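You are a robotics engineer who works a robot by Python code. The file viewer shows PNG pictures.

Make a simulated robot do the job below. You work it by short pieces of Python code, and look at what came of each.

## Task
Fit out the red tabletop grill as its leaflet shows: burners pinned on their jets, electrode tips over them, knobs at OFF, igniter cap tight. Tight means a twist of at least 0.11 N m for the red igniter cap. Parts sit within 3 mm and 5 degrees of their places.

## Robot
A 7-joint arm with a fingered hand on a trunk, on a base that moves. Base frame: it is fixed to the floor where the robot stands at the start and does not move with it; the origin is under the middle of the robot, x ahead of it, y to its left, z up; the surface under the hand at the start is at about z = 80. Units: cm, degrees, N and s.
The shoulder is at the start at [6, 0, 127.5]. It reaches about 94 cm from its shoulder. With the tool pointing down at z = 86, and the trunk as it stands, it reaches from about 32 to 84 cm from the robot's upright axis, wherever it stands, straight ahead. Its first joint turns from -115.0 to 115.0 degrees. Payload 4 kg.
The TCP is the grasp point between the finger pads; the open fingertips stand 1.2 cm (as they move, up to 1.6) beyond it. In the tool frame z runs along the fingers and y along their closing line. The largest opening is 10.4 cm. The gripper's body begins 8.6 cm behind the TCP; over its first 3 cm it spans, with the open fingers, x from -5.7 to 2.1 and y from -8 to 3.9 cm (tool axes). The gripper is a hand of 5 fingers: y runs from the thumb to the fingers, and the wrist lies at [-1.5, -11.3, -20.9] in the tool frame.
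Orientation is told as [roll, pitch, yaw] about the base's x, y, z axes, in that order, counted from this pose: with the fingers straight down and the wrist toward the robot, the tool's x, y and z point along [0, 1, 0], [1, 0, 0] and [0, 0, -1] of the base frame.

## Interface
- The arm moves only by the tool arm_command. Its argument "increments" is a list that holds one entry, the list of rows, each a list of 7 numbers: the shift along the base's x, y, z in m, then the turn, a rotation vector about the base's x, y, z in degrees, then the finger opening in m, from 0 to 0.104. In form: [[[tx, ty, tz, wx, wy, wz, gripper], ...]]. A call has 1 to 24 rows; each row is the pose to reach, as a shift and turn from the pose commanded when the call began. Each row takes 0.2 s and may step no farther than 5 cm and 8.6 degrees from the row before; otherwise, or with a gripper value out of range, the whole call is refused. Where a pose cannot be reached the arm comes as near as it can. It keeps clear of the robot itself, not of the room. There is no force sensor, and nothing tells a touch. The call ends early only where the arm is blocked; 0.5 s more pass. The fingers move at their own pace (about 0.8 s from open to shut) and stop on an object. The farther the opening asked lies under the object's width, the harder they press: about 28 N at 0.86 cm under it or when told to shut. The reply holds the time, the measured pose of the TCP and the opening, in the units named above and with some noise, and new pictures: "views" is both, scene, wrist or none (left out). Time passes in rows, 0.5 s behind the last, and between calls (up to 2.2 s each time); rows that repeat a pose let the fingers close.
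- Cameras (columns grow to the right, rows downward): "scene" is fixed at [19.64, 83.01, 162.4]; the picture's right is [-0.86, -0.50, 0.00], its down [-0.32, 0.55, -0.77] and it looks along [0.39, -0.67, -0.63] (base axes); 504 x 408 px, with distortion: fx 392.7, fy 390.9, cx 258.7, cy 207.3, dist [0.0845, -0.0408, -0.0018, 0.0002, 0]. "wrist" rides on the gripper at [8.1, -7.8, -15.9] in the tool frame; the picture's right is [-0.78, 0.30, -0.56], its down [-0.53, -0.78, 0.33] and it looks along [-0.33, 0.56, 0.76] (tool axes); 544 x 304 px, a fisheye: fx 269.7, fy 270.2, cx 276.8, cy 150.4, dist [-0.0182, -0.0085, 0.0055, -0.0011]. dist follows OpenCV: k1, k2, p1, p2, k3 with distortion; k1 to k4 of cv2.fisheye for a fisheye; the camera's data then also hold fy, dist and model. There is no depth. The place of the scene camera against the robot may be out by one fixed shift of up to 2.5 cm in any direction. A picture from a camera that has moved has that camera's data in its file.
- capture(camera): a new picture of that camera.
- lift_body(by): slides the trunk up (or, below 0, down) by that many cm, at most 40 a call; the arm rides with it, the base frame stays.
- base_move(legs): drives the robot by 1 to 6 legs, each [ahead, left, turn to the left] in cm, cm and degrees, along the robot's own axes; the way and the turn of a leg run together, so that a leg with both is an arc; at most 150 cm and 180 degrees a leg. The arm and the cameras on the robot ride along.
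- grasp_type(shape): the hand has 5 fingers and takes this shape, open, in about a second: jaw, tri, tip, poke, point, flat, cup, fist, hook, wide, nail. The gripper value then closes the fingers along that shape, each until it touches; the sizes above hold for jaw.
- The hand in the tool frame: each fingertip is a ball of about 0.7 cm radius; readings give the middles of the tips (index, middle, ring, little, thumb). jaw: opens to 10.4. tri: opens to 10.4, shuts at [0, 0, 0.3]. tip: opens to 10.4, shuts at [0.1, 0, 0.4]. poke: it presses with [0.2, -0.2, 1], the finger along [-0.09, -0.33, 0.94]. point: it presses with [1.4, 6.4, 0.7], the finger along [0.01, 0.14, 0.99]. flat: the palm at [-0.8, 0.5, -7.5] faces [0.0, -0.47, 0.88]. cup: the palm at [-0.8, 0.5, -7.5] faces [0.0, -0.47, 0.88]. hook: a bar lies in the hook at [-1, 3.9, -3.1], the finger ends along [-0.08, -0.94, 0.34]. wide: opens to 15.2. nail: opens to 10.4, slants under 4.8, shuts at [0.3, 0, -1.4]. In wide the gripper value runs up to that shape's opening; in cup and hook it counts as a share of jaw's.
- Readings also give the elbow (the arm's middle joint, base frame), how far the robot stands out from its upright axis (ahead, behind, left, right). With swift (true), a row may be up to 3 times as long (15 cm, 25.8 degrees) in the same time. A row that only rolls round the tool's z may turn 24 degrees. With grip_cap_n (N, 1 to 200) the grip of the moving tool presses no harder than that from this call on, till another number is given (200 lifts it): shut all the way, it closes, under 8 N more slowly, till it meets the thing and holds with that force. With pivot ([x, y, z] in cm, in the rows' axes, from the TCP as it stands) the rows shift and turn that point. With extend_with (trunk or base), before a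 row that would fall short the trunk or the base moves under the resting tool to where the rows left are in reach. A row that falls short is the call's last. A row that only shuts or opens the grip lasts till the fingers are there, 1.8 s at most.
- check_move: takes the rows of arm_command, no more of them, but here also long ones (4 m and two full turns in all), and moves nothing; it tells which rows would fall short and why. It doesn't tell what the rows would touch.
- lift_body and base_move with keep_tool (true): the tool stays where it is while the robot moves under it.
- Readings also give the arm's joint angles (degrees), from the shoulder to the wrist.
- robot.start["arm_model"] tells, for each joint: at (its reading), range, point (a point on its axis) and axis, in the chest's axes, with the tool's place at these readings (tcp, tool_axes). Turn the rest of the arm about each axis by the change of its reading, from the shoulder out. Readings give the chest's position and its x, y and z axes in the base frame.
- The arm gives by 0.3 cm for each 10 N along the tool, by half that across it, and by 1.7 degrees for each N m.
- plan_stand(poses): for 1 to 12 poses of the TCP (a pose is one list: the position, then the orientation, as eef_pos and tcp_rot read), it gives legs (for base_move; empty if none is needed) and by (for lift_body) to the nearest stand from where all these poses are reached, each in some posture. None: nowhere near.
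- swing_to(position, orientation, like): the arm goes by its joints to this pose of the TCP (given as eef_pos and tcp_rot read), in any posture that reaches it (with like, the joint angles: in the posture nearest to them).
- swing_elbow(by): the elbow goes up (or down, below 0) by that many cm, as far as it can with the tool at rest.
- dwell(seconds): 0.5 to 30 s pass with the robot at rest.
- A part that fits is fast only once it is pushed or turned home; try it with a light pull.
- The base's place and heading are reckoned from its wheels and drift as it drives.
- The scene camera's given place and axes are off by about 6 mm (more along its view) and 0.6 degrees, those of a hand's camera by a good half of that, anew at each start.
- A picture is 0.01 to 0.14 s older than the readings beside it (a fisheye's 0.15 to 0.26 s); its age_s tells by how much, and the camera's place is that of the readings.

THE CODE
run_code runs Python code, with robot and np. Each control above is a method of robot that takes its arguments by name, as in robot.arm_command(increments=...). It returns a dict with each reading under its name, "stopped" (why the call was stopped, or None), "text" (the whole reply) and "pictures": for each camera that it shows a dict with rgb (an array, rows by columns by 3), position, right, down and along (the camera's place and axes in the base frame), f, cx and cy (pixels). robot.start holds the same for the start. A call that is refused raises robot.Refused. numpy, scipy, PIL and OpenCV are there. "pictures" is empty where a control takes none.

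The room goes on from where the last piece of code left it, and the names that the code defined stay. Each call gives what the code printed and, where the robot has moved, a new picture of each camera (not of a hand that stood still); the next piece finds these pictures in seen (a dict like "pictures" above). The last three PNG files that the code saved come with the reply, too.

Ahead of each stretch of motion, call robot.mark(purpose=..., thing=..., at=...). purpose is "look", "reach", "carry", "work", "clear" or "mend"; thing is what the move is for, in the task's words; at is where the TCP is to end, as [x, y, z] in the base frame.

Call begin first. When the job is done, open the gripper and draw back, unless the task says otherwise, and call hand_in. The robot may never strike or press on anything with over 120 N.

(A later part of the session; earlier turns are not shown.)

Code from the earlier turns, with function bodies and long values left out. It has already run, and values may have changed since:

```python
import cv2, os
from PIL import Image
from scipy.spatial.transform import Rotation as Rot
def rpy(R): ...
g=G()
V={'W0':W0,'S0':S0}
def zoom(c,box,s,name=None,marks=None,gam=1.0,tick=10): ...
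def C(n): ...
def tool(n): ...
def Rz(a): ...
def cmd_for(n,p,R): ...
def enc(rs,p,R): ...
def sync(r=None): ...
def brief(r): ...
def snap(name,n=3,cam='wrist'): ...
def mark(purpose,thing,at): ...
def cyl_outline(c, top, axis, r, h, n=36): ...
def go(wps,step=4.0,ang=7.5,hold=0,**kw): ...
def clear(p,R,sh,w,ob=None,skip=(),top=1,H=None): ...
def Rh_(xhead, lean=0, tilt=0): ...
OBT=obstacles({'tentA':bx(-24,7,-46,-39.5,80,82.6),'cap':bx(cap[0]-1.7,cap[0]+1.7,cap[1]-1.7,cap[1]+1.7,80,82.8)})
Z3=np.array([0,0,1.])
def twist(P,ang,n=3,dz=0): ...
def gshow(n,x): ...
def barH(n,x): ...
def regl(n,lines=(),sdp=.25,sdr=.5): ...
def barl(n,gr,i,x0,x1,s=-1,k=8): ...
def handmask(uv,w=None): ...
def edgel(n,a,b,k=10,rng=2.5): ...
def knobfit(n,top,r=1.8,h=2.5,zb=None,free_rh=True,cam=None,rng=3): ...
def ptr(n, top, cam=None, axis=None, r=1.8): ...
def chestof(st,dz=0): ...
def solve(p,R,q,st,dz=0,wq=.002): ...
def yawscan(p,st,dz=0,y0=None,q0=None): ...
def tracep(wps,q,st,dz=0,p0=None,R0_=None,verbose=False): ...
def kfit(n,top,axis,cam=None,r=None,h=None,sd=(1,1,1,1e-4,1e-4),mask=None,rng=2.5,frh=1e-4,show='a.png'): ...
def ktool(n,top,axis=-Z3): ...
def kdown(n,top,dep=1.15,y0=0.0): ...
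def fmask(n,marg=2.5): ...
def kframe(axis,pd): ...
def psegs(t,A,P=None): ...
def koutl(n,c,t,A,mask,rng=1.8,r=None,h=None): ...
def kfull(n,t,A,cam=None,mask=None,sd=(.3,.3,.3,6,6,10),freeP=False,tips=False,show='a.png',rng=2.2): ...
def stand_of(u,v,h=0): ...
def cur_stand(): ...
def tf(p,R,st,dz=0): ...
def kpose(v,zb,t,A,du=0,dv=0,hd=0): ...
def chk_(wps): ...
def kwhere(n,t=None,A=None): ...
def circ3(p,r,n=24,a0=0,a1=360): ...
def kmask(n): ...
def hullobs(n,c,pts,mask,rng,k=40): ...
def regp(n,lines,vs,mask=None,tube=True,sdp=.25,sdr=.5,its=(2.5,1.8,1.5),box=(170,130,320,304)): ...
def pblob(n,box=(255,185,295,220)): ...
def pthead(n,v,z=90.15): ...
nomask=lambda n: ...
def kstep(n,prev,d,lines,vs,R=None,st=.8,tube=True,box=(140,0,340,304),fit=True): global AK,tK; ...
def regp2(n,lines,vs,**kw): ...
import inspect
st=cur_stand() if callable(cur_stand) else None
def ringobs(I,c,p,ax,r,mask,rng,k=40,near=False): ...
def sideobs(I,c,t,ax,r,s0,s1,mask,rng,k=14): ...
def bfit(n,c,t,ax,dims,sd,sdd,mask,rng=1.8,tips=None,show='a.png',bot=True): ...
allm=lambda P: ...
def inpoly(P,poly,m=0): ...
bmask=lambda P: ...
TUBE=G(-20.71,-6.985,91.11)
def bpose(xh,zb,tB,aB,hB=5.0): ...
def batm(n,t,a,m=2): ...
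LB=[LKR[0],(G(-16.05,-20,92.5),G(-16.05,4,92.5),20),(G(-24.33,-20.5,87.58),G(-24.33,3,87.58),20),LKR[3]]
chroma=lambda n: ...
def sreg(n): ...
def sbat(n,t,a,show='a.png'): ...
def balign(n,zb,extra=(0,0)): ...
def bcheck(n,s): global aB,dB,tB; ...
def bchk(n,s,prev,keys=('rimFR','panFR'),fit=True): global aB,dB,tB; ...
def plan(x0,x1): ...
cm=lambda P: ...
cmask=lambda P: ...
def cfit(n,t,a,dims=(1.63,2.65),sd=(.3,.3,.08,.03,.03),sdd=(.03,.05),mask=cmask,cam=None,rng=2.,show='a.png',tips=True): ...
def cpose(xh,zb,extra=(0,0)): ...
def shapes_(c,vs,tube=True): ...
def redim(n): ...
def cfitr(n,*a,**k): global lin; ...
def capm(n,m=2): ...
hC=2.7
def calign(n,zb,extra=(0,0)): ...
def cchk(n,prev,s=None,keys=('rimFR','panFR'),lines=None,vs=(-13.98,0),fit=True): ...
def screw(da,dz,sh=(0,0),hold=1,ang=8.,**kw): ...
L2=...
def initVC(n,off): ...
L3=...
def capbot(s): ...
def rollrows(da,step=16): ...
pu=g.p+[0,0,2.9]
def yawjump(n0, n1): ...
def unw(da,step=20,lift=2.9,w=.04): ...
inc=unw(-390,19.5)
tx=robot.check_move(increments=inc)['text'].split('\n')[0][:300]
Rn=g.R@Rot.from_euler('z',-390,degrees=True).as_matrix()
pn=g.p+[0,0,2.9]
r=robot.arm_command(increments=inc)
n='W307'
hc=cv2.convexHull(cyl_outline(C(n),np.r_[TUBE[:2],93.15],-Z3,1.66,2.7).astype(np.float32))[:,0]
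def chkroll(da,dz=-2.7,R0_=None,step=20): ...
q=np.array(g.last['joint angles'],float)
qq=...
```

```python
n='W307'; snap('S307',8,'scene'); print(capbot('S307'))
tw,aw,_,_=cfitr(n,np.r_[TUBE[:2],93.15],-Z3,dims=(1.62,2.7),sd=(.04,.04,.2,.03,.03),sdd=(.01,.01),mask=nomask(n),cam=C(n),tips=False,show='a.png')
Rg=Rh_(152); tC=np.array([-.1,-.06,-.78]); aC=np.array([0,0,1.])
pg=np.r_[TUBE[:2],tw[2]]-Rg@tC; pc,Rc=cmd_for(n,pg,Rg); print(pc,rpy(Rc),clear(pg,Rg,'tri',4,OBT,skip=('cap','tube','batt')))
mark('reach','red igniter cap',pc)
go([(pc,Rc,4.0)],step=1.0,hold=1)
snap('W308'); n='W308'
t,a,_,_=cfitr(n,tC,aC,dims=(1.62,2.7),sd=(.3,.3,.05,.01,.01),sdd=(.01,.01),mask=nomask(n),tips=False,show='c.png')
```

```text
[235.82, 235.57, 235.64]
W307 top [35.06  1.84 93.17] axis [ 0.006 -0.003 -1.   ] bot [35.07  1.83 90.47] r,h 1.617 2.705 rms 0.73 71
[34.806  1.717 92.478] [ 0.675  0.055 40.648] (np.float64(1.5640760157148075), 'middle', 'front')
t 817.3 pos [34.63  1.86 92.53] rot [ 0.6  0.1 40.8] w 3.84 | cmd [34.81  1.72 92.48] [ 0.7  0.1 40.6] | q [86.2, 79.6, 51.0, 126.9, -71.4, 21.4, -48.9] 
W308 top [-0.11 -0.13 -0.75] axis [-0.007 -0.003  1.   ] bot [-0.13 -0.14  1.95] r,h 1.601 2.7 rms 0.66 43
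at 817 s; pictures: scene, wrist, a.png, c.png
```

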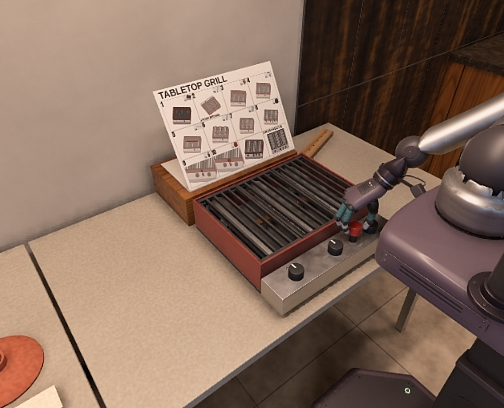

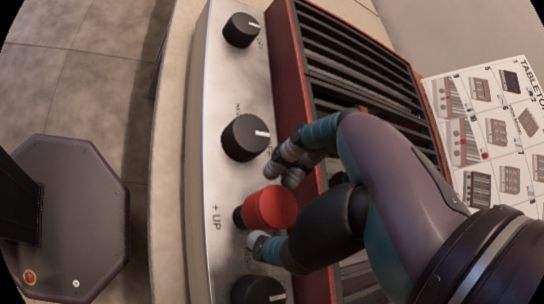

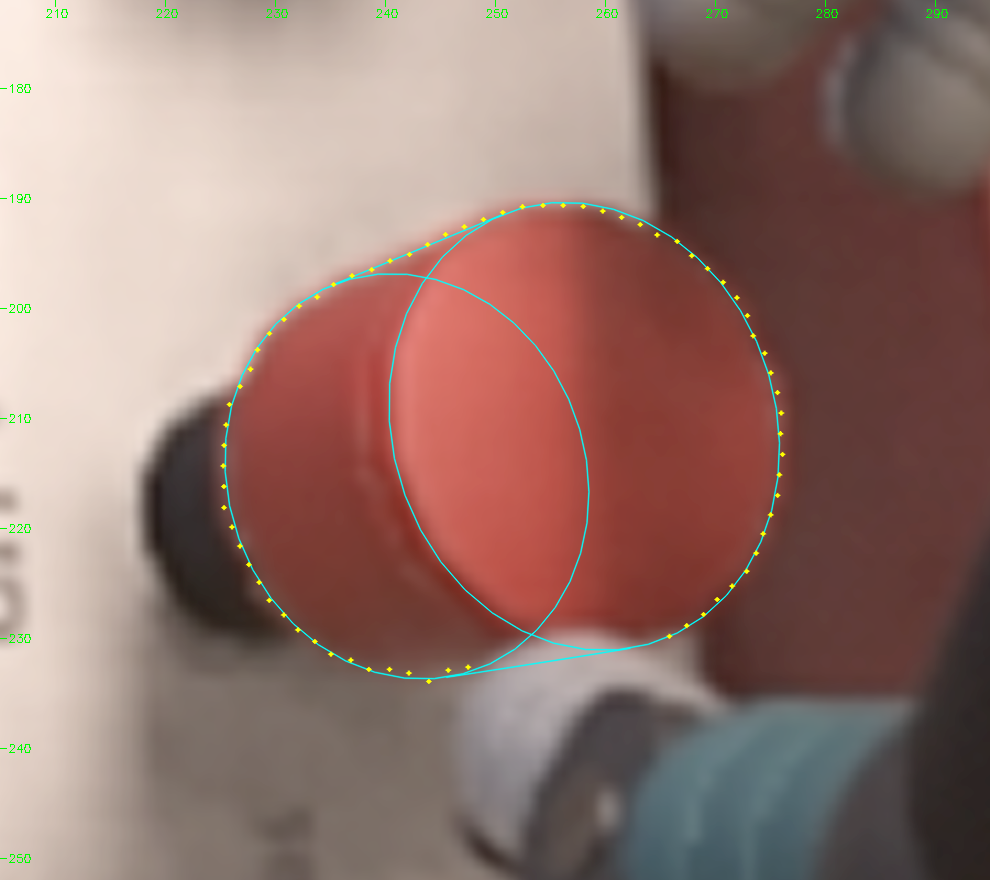

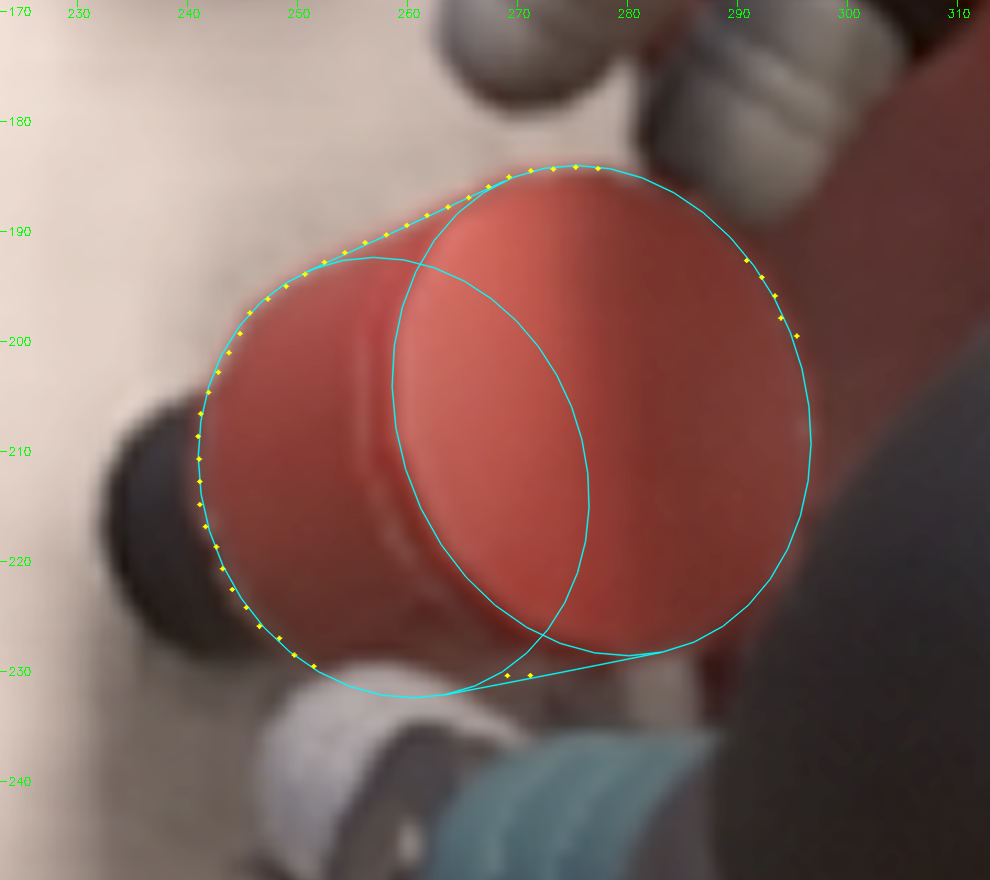

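```python
tC=np.array([-.1,-.1,-.76])
go([(g.p.copy(),None,0.)],hold=1,grip_cap_n=16); print(np.array(g.last['fingertips'])[[0,1,4]].tolist())
snap('W309')
mark('work','red igniter cap',g.p+[0,0,-.15]); g.xh=152
P=g.p+g.R@(tC+aC*1.1); p0,R00=g.p.copy(),g.R.copy()
w_=[(P+Rz(-a)@(p0-P)-.2*a/360*Z3,Rz(-a)@R00,0.) for a in (4,8,12,16,21,27,34,41,48,55,62)]
r=go(w_,ang=8.4,hold=1); g.xh=90; print('tips',np.array(r['fingertips'])[[0,1,4]].tolist(),'pos-cmd',(np.array(r['eef_pos'])-g.p).round(2))
snap('W310',5); snap('S310',8,'scene'); print(capbot('S310'),capbot('S300'))
t,a,_,_=cfitr('W310',tC,aC,dims=(1.62,2.7),sdd=(.01,.01),show=None)
ims=[zoom(V[k],(224,150,314,260),7,None,gam=.6) for k in('W309','W310')]
Image.fromarray(np.hstack(ims)).save('a.png')
```

```text
t 819.1 pos [34.54  1.75 92.43] rot [ 0.6  0.1 40.8] w 2.08 | cmd [34.81  1.72 92.48] [ 0.7  0.1 40.6] | q [86.3, 79.6, 50.9, 127.0, -71.5, 21.4, -49.0] 
[[0.9, 1.62, 0.46], [-1.02, 1.89, 0.45], [0.18, -2.13, 0.31]]
t 822.1 pos [34.79  1.83 92.35] rot [  0.8   0.2 -21.4] w 2.03 | cmd [34.92  1.63 92.44] [  0.7   0.1 -21.4] | q [45.2, 63.4, 17.5, 142.7, -10.2, -53.8, -32.9] 
tips [[0.9, 1.43, 0.41], [-0.93, 1.91, 0.29], [0.18, -2.13, 0.31]] pos-cmd [ 0.18  0.26 -0.09]
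[235.91, 235.79, 235.91] [235.39, 235.08, 235.12]
W310 top [-0.28 -0.1  -0.75] axis [ 0.    -0.009  1.   ] bot [-0.28 -0.13  1.95] r,h 1.621 2.7 rms 0.48 48
at 822 s; pictures: scene, wrist, a.png
```

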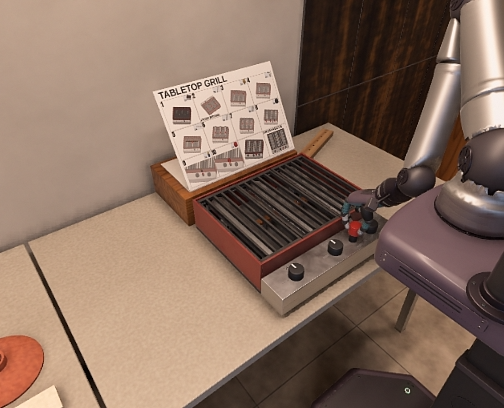

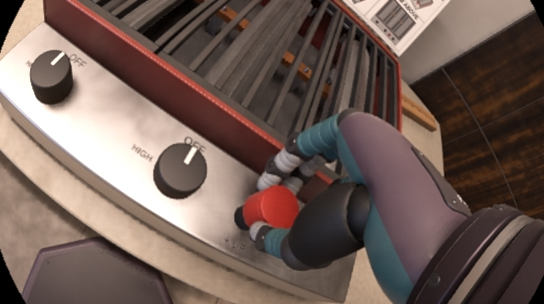

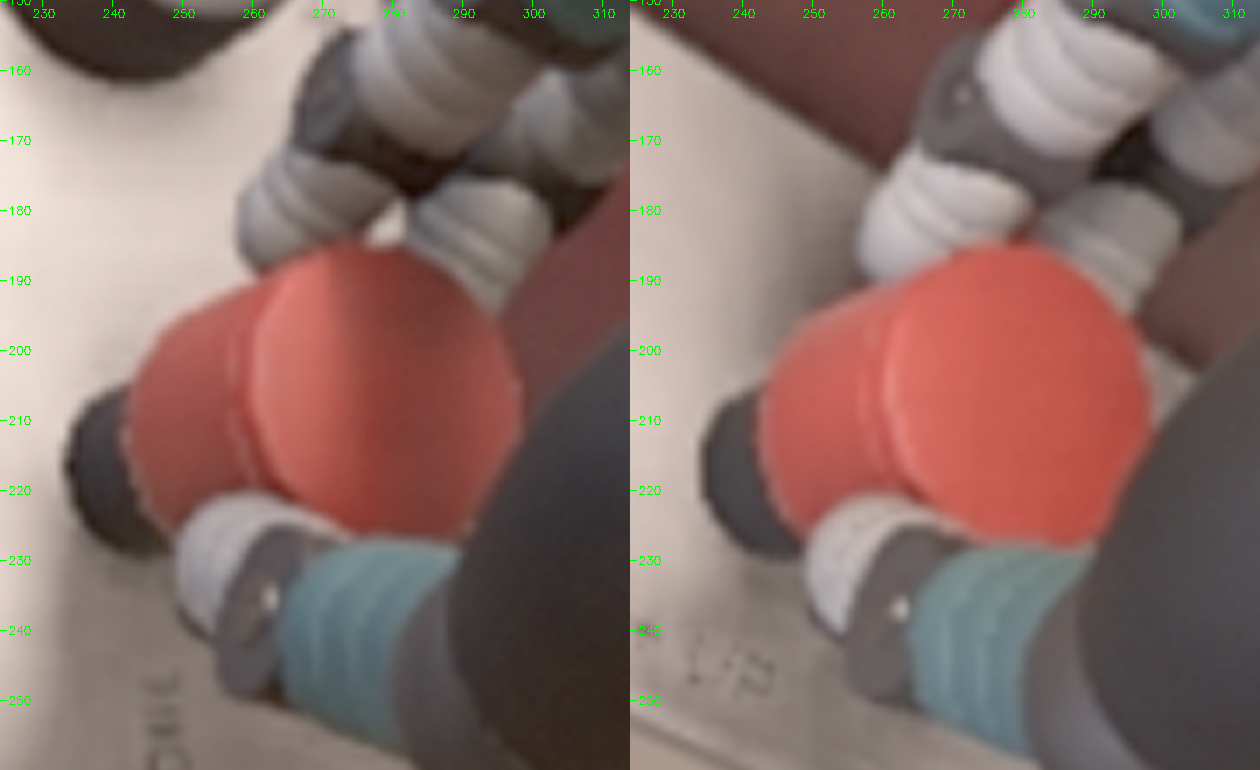

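```python
sh=(g.R@np.array([-.1,0,0]))[:2]
screw(88,-.05,sh=tuple(sh))
snap('W311',5); snap('S311',8,'scene'); print(capbot('S311'),capbot('S301'))
t,a,_,_=cfitr('W311',tC,aC,dims=(1.62,2.7),sdd=(.01,.01),show=None)
n='W311'; initVC(n,(-.3,-.3,-.0))
regp(n,LB,[-13.98,0],mask=capm(n,5),its=(3.,2.,1.8,1.5),box=(150,20,420,304),sdp=.4)
p_,R_=tool(n); print('bot',(p_+R_@(t+hC*a)-TUBE).round(2),'top z',round((p_+R_@t)[2],2),'axis',(R_@a).round(3))
ims=[zoom(V[k],(224,150,314,260),7,None,gam=.6) for k in('W301','W311')]
Image.fromarray(np.hstack(ims)).save('a.png')
```

```text
t 825.1 pos [34.84  1.47 92.45] rot [   0.9    0.  -109.1] w 1.98 | cmd [34.81  1.36 92.39] [   0.7    0.1 -109.4] | q [38.9, 80.3, 49.4, 130.4, 69.8, -90.3, 2.5] 
xh 2 tips [[0.84, 1.51, 0.44], [-0.73, 1.87, 0.43], [0.18, -2.13, 0.31]] pos-cmd [0.34 0.17 0.06]
[236.09, 235.83, 235.91] [235.49, 235.22, 235.27]
W311 top [-0.24 -0.06 -0.72] axis [ 0.015 -0.025  1.   ] bot [-0.2  -0.13  1.97] r,h 1.595 2.699 rms 0.7 50
W311 reg [-0.19  0.1  -0.24 -0.05 -0.61 -0.19] [] [(7, -0.0, 0.1), (17, -0.0, 0.4), (1, 0.9, 0.0), (1, 0.6, 0.0), (13, 0.1, 0.2), (16, 0.1, 0.3), (6, -0.2, 0.3)] offs [-0.45 -0.3   0.01] [-0.13  0.39 -0.56]
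bot [ 0.08 -0.01 -0.7 ] top z 93.11 axis [ 0.041  0.018 -0.999]
at 825 s; pictures: scene, wrist, b.png, a.png
```

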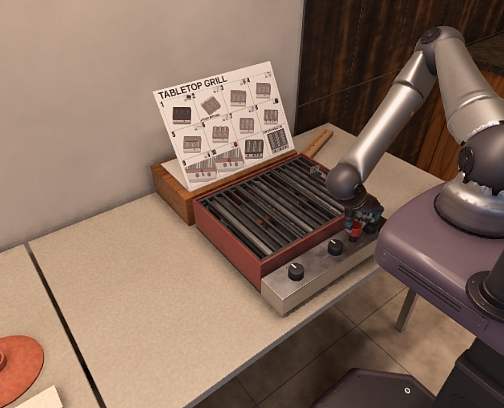

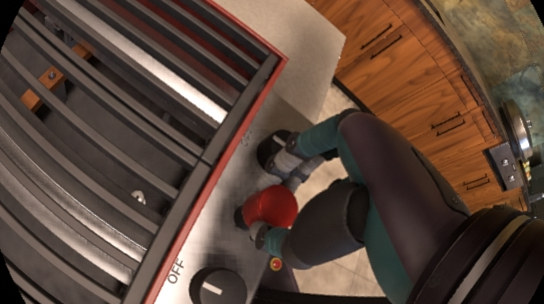

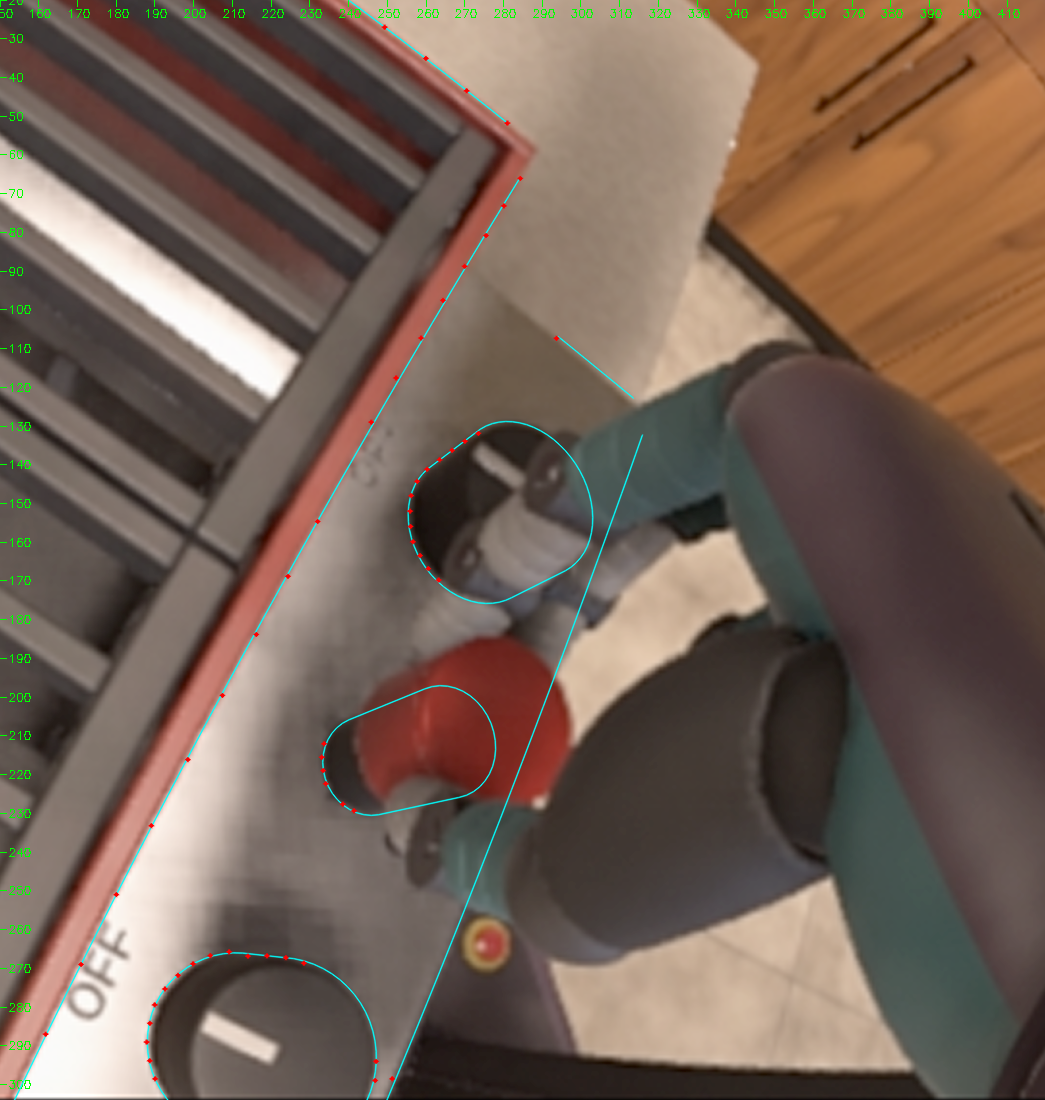

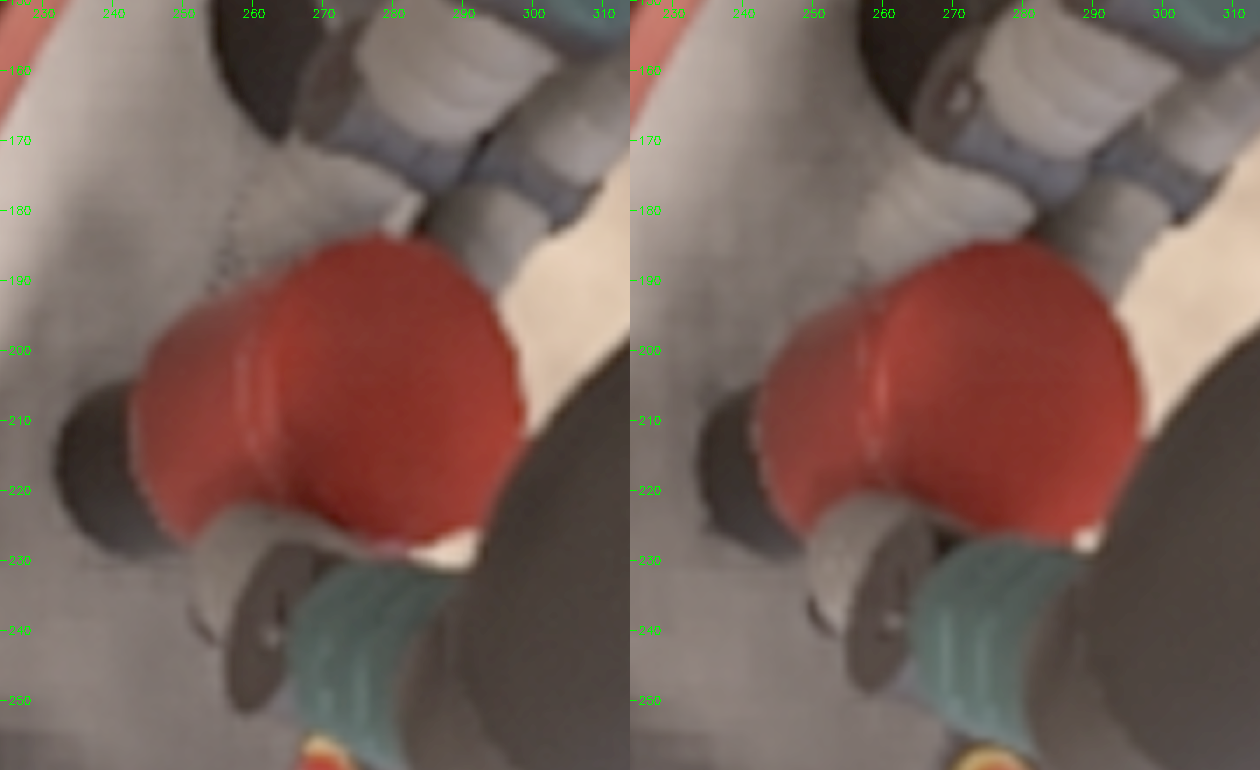

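```python
screw(48,-.03,sh=(-.08,-.02))
snap('W312',5); snap('S312',8,'scene'); print(capbot('S312'),capbot('S302'))
t,a,_,_=cfitr('W312',tC,aC,dims=(1.62,2.7),sdd=(.01,.01),show=None)
n='W312'; initVC(n,(-.35,-.3,-.0))
regp(n,LB,[-13.98,0],mask=capm(n,5),its=(3.,2.,1.8,1.5),box=(100,20,370,304),sdp=.4)
p_,R_=tool(n); print('bot',(p_+R_@(t+hC*a)-TUBE).round(2),'top z',round((p_+R_@t)[2],2),'axis',(R_@a).round(3))
ims=[zoom(V[k],(224,150,314,260),7,None,gam=.6) for k in('W302','W312')]
Image.fromarray(np.hstack(ims)).save('a.png')
```

```text
t 827.0 pos [34.68  1.18 92.43] rot [   1.    0. -157.] w 1.98 | cmd [34.62  1.34 92.36] [   0.7    0.1 -157.4] | q [45.3, 85.5, 58.3, 116.6, 94.9, -93.3, 24.9] 
xh -46 tips [[0.81, 1.31, 0.4], [-0.7, 1.86, 0.32], [-0.02, -2.18, 0.24]] pos-cmd [ 0.36 -0.1   0.07]
[236.13, 236.03, 236.14] [235.54, 235.31, 235.37]
W312 top [-0.28 -0.16 -0.79] axis [ 0.014 -0.017  1.   ] bot [-0.25 -0.2   1.91] r,h 1.622 2.701 rms 0.67 47
W312 reg [-0.19  0.42 -0.19  0.22 -0.56 -0.62] [] [(10, 0.0, 0.1), (13, 0.1, 0.3), (9, 0.0, 0.3), (5, -0.0, 0.2), (33, 0.0, 0.4), (3, 0.3, 0.2), (7, -0.5, 0.2)] offs [-0.41 -0.23  0.1 ] [ 0.14  0.43 -1.19]
bot [ 0.08  0.   -0.76] top z 93.05 axis [ 0.034 -0.019 -0.999]
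at 827 s; pictures: scene, wrist, b.png, a.png
```

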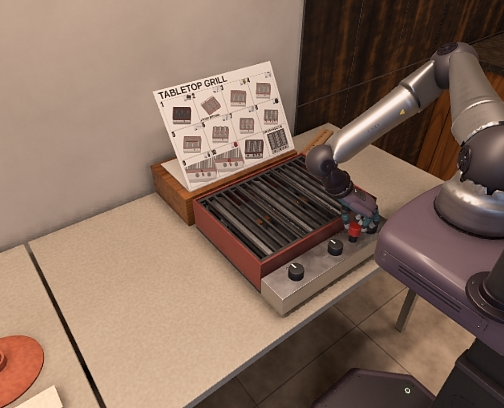

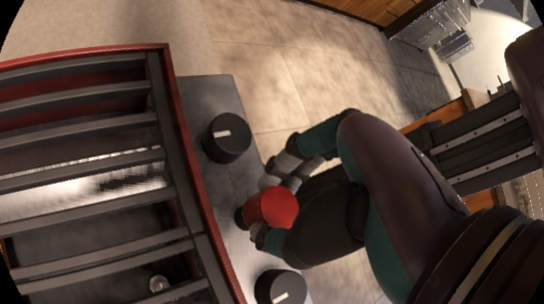

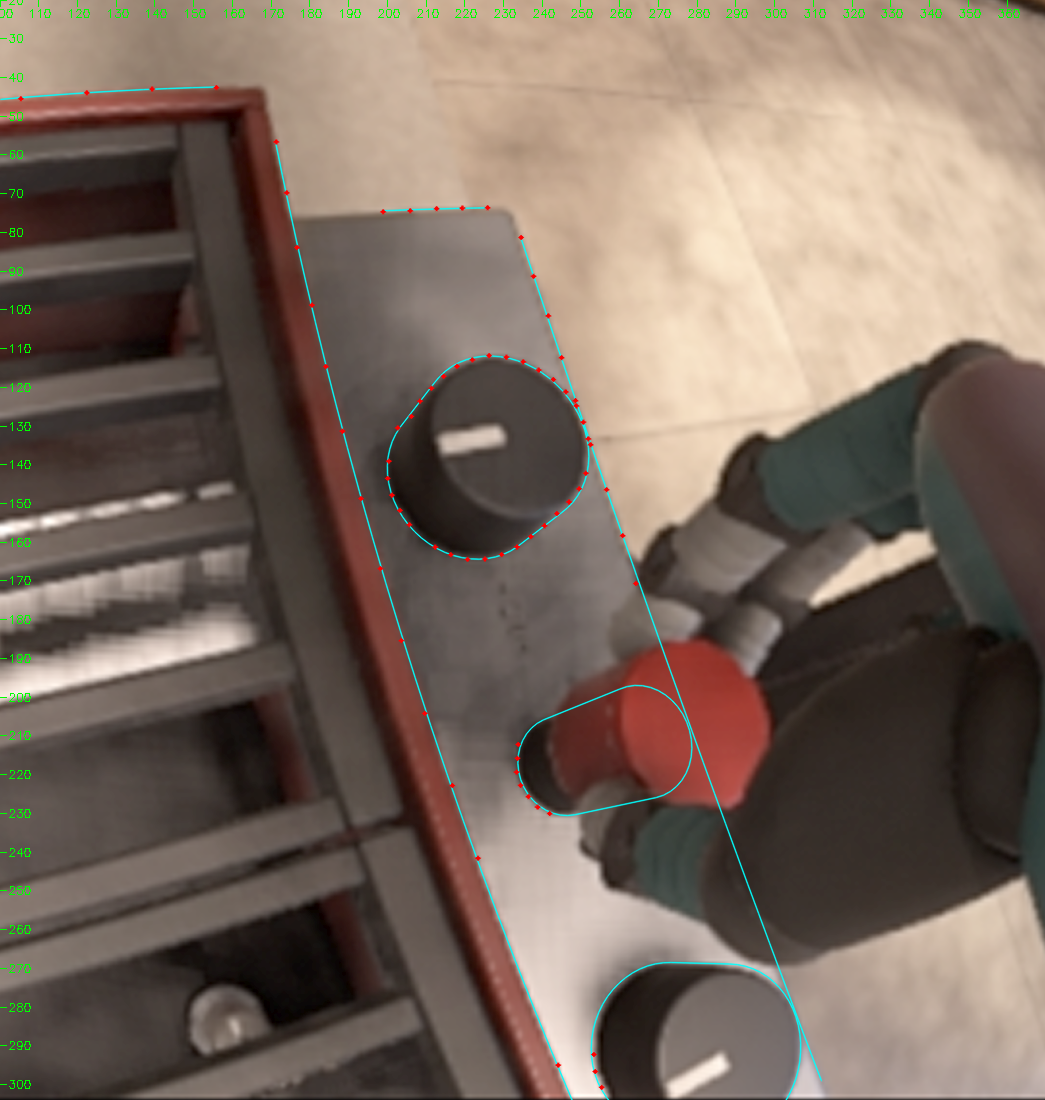

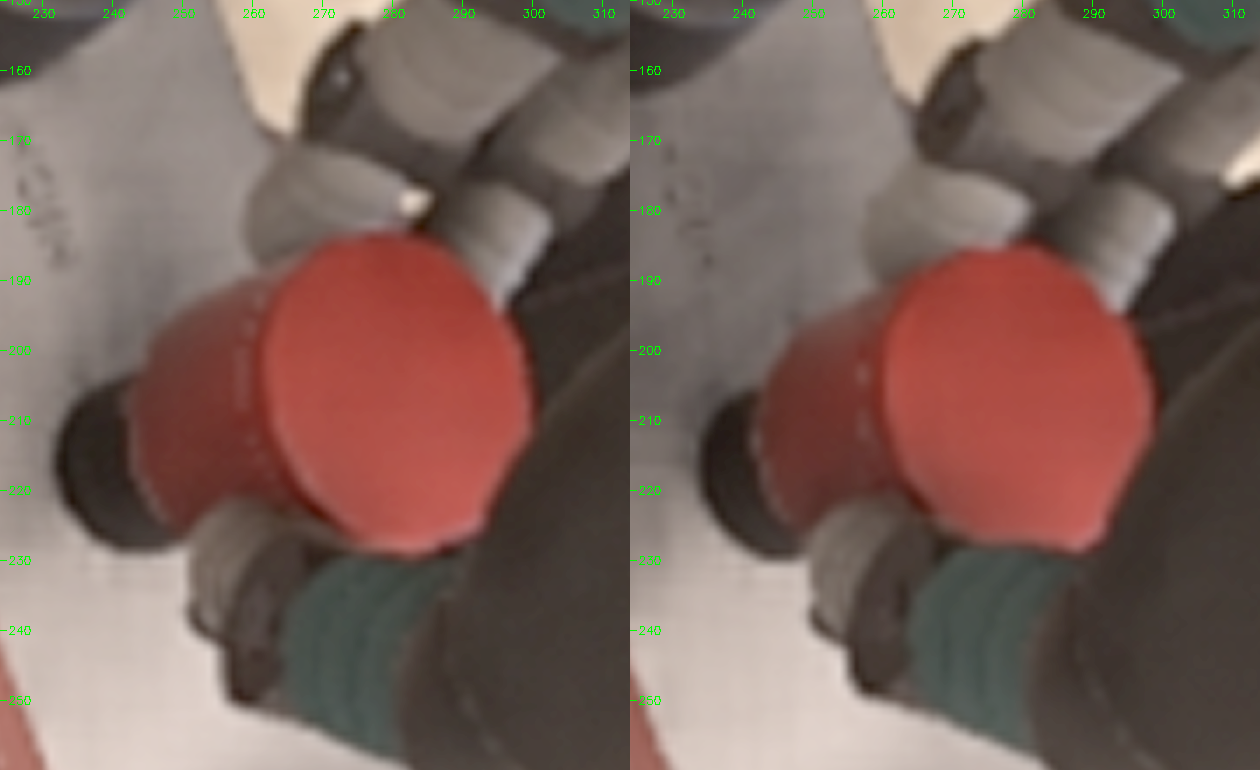

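```python
sh=(g.R@np.array([-.1,-.06,0]))[:2]
screw(56,-.04,sh=tuple(sh))
snap('W313',5); snap('S313',8,'scene'); print(capbot('S313'),capbot('S303'))
t,a,_,_=cfitr('W313',tC,aC,dims=(1.62,2.7),sdd=(.01,.01),show=None)
n='W313'; initVC(n,(-.35,-.3,-.0))
regp(n,L2,[-13.98],mask=capm(n,5),its=(3.,2.,1.8,1.5),box=(20,100,340,304),sdp=.4)
p_,R_=tool(n); print('bot',(p_+R_@(t+hC*a)-TUBE).round(2),'top z',round((p_+R_@t)[2],2),'axis',(R_@a).round(3))
ims=[zoom(V[k],(224,150,314,260),7,None,gam=.6) for k in('W303','W313')]
Image.fromarray(np.hstack(ims)).save('a.png')
```

```text
t 829.4 pos [34.5   1.44 92.38] rot [  1.3   0.3 146.8] w 1.98 | cmd [34.56  1.56 92.32] [  0.7   0.1 146.6] | q [58.7, 90.1, 62.4, 107.8, 112.5, -84.6, 54.4] 
xh -102 tips [[0.81, 1.31, 0.4], [-0.7, 1.86, 0.32], [0.11, -2.1, 0.31]] pos-cmd [ 0.25 -0.06  0.06]
[236.46, 236.2, 236.24] [235.91, 235.28, 235.24]
W313 top [-0.25 -0.12 -0.7 ] axis [-0.027 -0.017  0.999] bot [-0.32 -0.17  2.  ] r,h 1.613 2.699 rms 0.81 48
W313 reg [ 0.26  0.76 -0.04  0.57 -0.07  0.04] [] [(6, 0.1, 0.2), (11, 0.0, 0.1), (10, 0.7, 0.9), (2, 0.3, 0.1), (36, 0.2, 0.3), (7, 0.2, 0.4)] offs [-0.31 -0.17 -0.03] [ 0.48 -0.57 -0.48]
bot [ 0.08  0.01 -0.76] top z 93.05 axis [ 0.013 -0.006 -1.   ]
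at 829 s; pictures: scene, wrist, b.png, a.png
```

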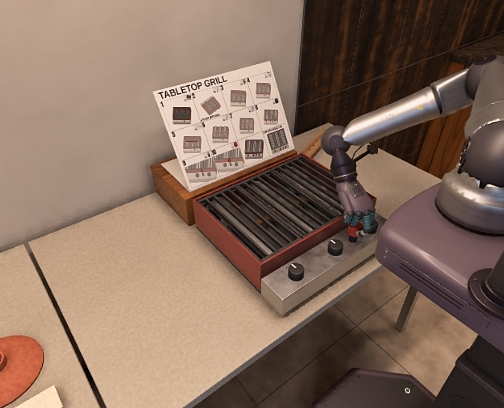

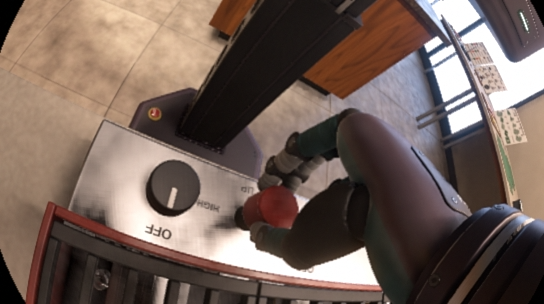

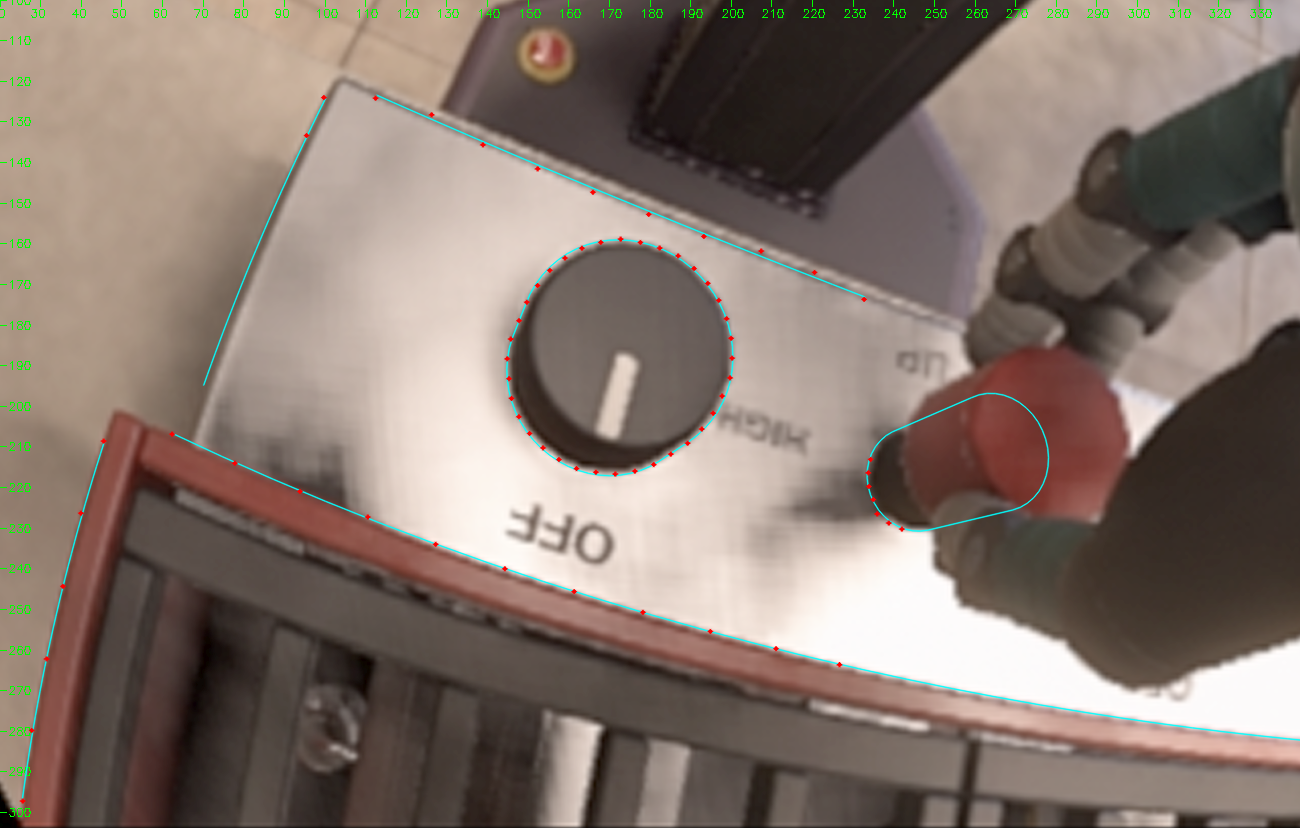

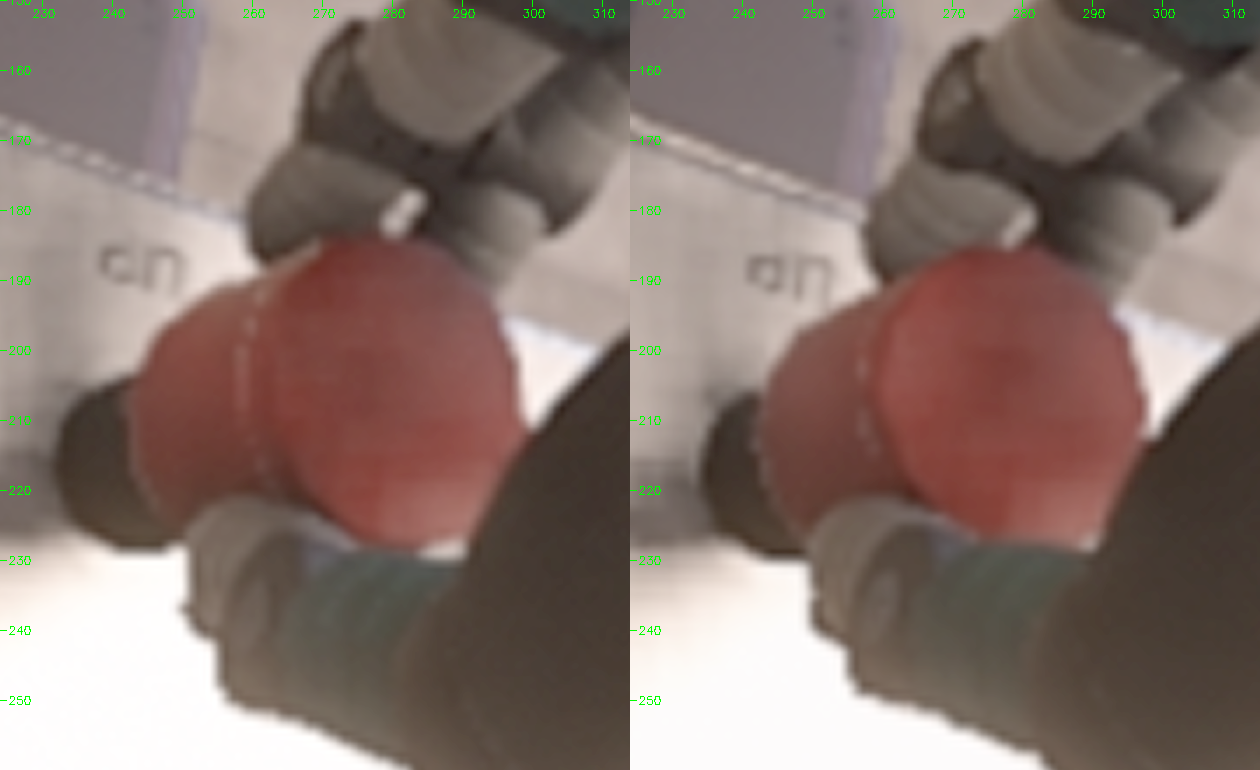

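```python
P=g.p+g.R@(tC+aC*1.1); print(chk_(twist(P,-80,5,-.05)),chk_(twist(P,-125,7,-.05)))
sh=(g.R@np.array([-.05,-.0,0]))[:2]
screw(80,-.04,sh=tuple(sh))
snap('W314',5); snap('S314',8,'scene'); print(capbot('S314'),capbot('S304'))
t,a,_,_=cfitr('W314',tC,aC,dims=(1.62,2.7),sdd=(.01,.01),show=None)
n='W314'; initVC(n,(-.3,-.25,-.0))
regp(n,L3,[-13.98,0,13.98],mask=capm(n,5),its=(3.,2.,1.8,1.5),box=(150,20,420,304),sdp=.4)
p_,R_=tool(n); print('bot',(p_+R_@(t+hC*a)-TUBE).round(2),'top z',round((p_+R_@t)[2],2),'axis',(R_@a).round(3))
ims=[zoom(V[k],(224,150,314,260),7,None,gam=.6) for k in('W304','W314')]
Image.fromarray(np.hstack(ims)).save('a.png')
```

```text
every row is in reach every row is in reach
t 832.2 pos [34.38  1.75 92.22] rot [ 0.7  0.1 66.8] w 1.98 | cmd [34.67  1.75 92.28] [ 0.7  0.1 66.6] | q [85.3, 89.7, 59.1, 118.7, 115.1, -46.2, 104.4] 
xh -182 tips [[0.81, 1.31, 0.4], [-0.82, 1.95, 0.26], [-0.02, -2.11, 0.32]] pos-cmd [ 0.02  0.06 -0.06]
[237.44, 236.38, 236.14] [236.61, 235.29, 235.09]
W314 top [-0.3  -0.09 -0.71] axis [-0.015 -0.024  1.   ] bot [-0.34 -0.15  1.99] r,h 1.616 2.699 rms 0.76 47
W314 reg [ 0.31 -0.25  0.5  -0.33  0.2  -0.41] [] [(24, -0.3, 0.7), (5, 0.4, 0.6), (4, -1.1, 0.0), (10, -0.0, 0.2), (11, -0.3, 0.3), (15, 0.2, 0.3), (36, 0.1, 0.5), (7, -0.2, 0.3)] offs [-0.16 -0.33  0.03] [ 0.54  0.4  -0.19]
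bot [ 0.01 -0.05 -0.85] top z 92.96 axis [ 0.    -0.033 -0.999]
at 832 s; pictures: scene, wrist, b.png, a.png
```

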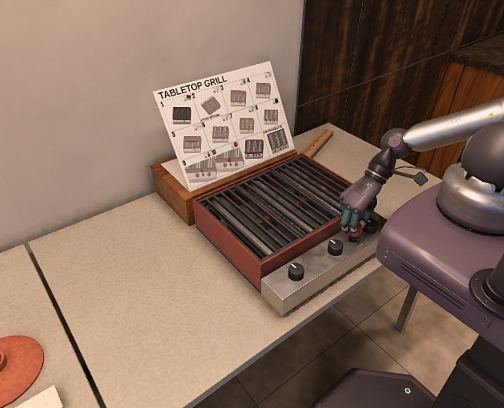

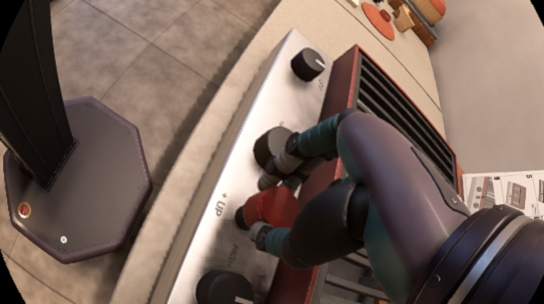

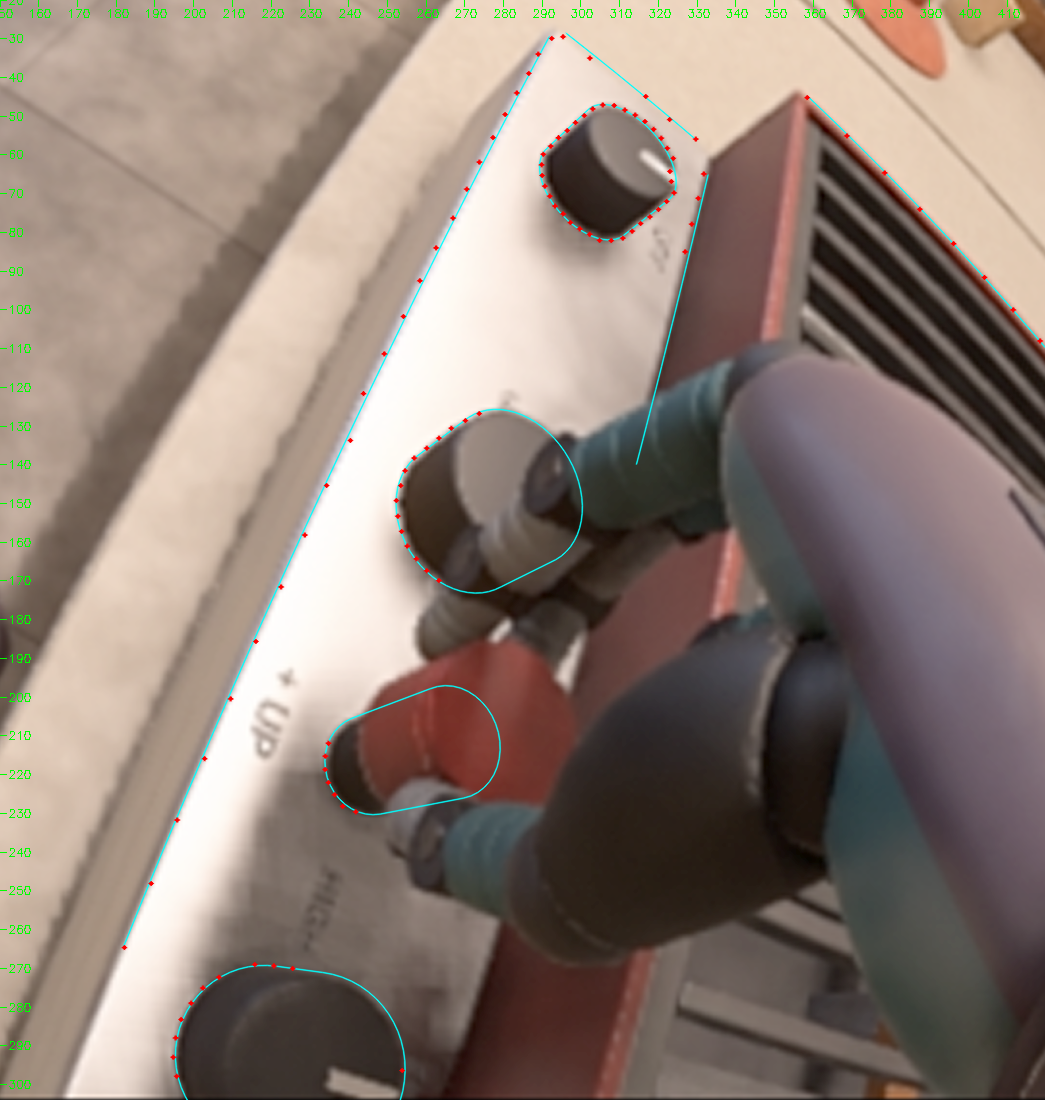

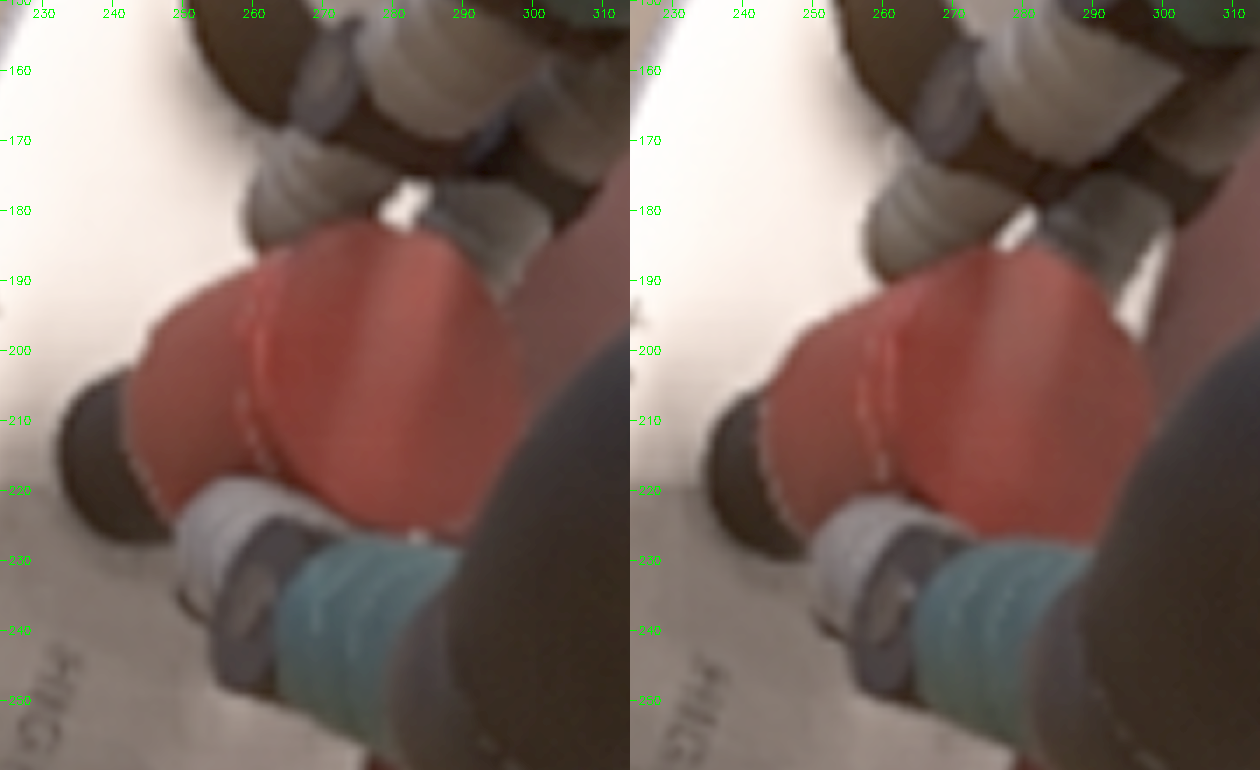

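```python
screw(42,-.025)
snap('W315',5); snap('S315',8,'scene'); print(capbot('S315'))
t,a,_,_=cfitr('W315',tC+[-.15,0,0],aC,dims=(1.62,2.7),sdd=(.01,.01),show=None)
ims=[zoom(V[k],(224,150,314,260),7,None,gam=.6) for k in('W309','W315')]
Image.fromarray(np.hstack(ims)).save('a.png'); print([l for l in g.last['text'].split('\n') if 'allow' in l])
```

```text
t 834.2 pos [34.5   1.78 92.37] rot [ 0.8  0.  24.8] w 2.12 | cmd [34.77  1.75 92.26] [ 0.7  0.1 24.6] | q [94.5, 87.6, 53.1, 131.5, 72.6, -24.8, 170.9] 
xh -224 tips [[0.91, 1.54, 0.4], [-0.84, 2.06, 0.34], [0.03, -2.02, 0.25]] pos-cmd [0.04 0.09 0.11]
[236.39, 236.22, 236.31]
W315 top [-0.33  0.03 -0.74] axis [-0.009 -0.024  1.   ] bot [-0.36 -0.03  1.96] r,h 1.618 2.701 rms 0.59 48
["joints allow a turn about the tool's z of: [0.0, 0.0]"]
at 834 s; pictures: scene, wrist, a.png
```

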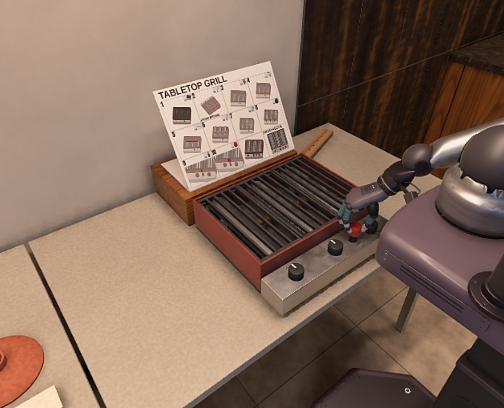

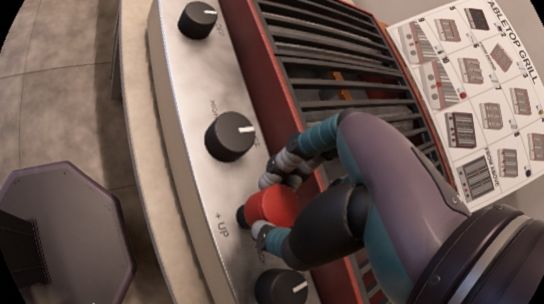

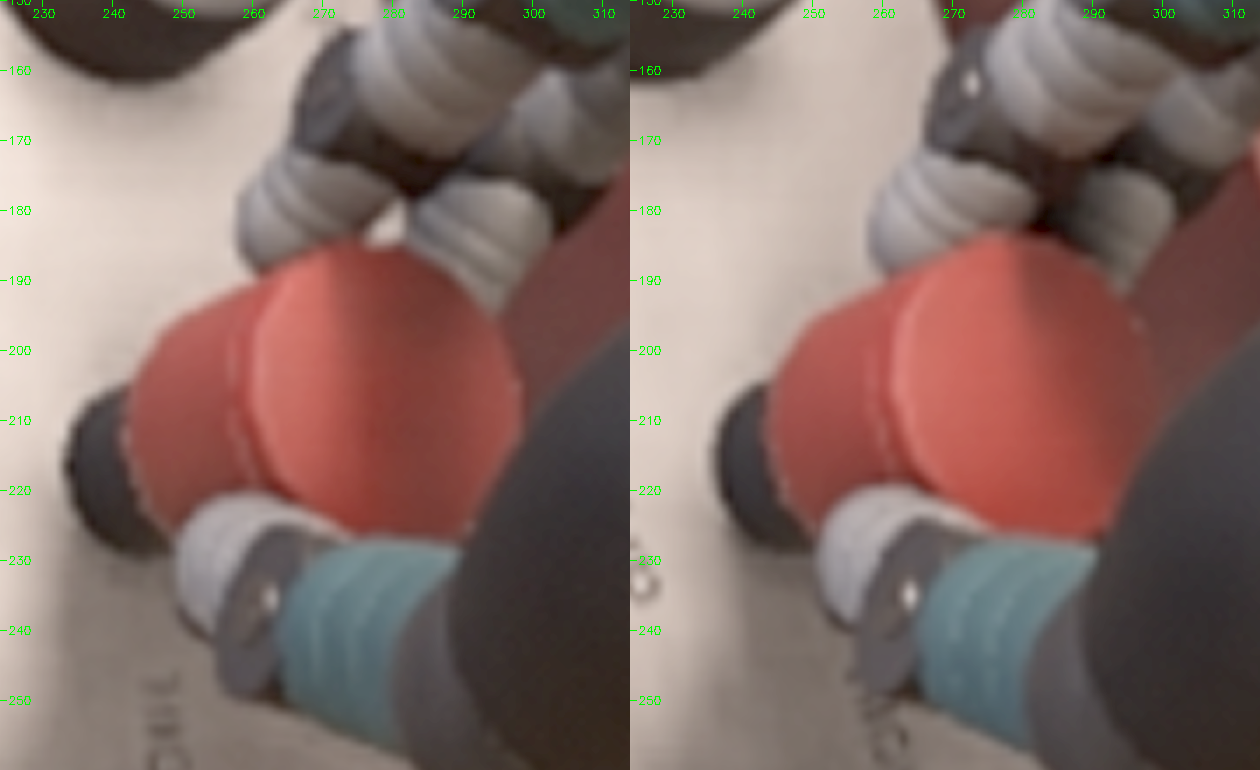

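```python
go([(g.p.copy(),None,3.7)],hold=1)
snap('W316',5); snap('S316',8,'scene'); print(capbot('S316'),capbot('S307'))
initVC('W315',(-.2,-.3,0)); yawjump('W315','W316')
for da in (-180,-240,-300,-330): print(da,robot.check_move(increments=unw(da))['text'].split('\n')[0][:300])
```

```text
t 835.8 pos [34.49  1.71 92.22] rot [ 0.9  0.2 24.7] w 3.76 | cmd [34.77  1.75 92.26] [ 0.7  0.1 24.6] | q [94.4, 87.6, 53.2, 131.4, 72.6, -25.0, 170.9] 
[236.41, 236.25, 236.34] [235.82, 235.57, 235.64]
69 tool shift [ 0.036 -0.101 -0.048] rot [ 0.023  0.103 -0.116] rms 0.098
-180 every row is in reach
-240 every row is in reach
-300 every row is in reach
-330 every row is in reach
at 836 s; pictures: scene, wrist
```

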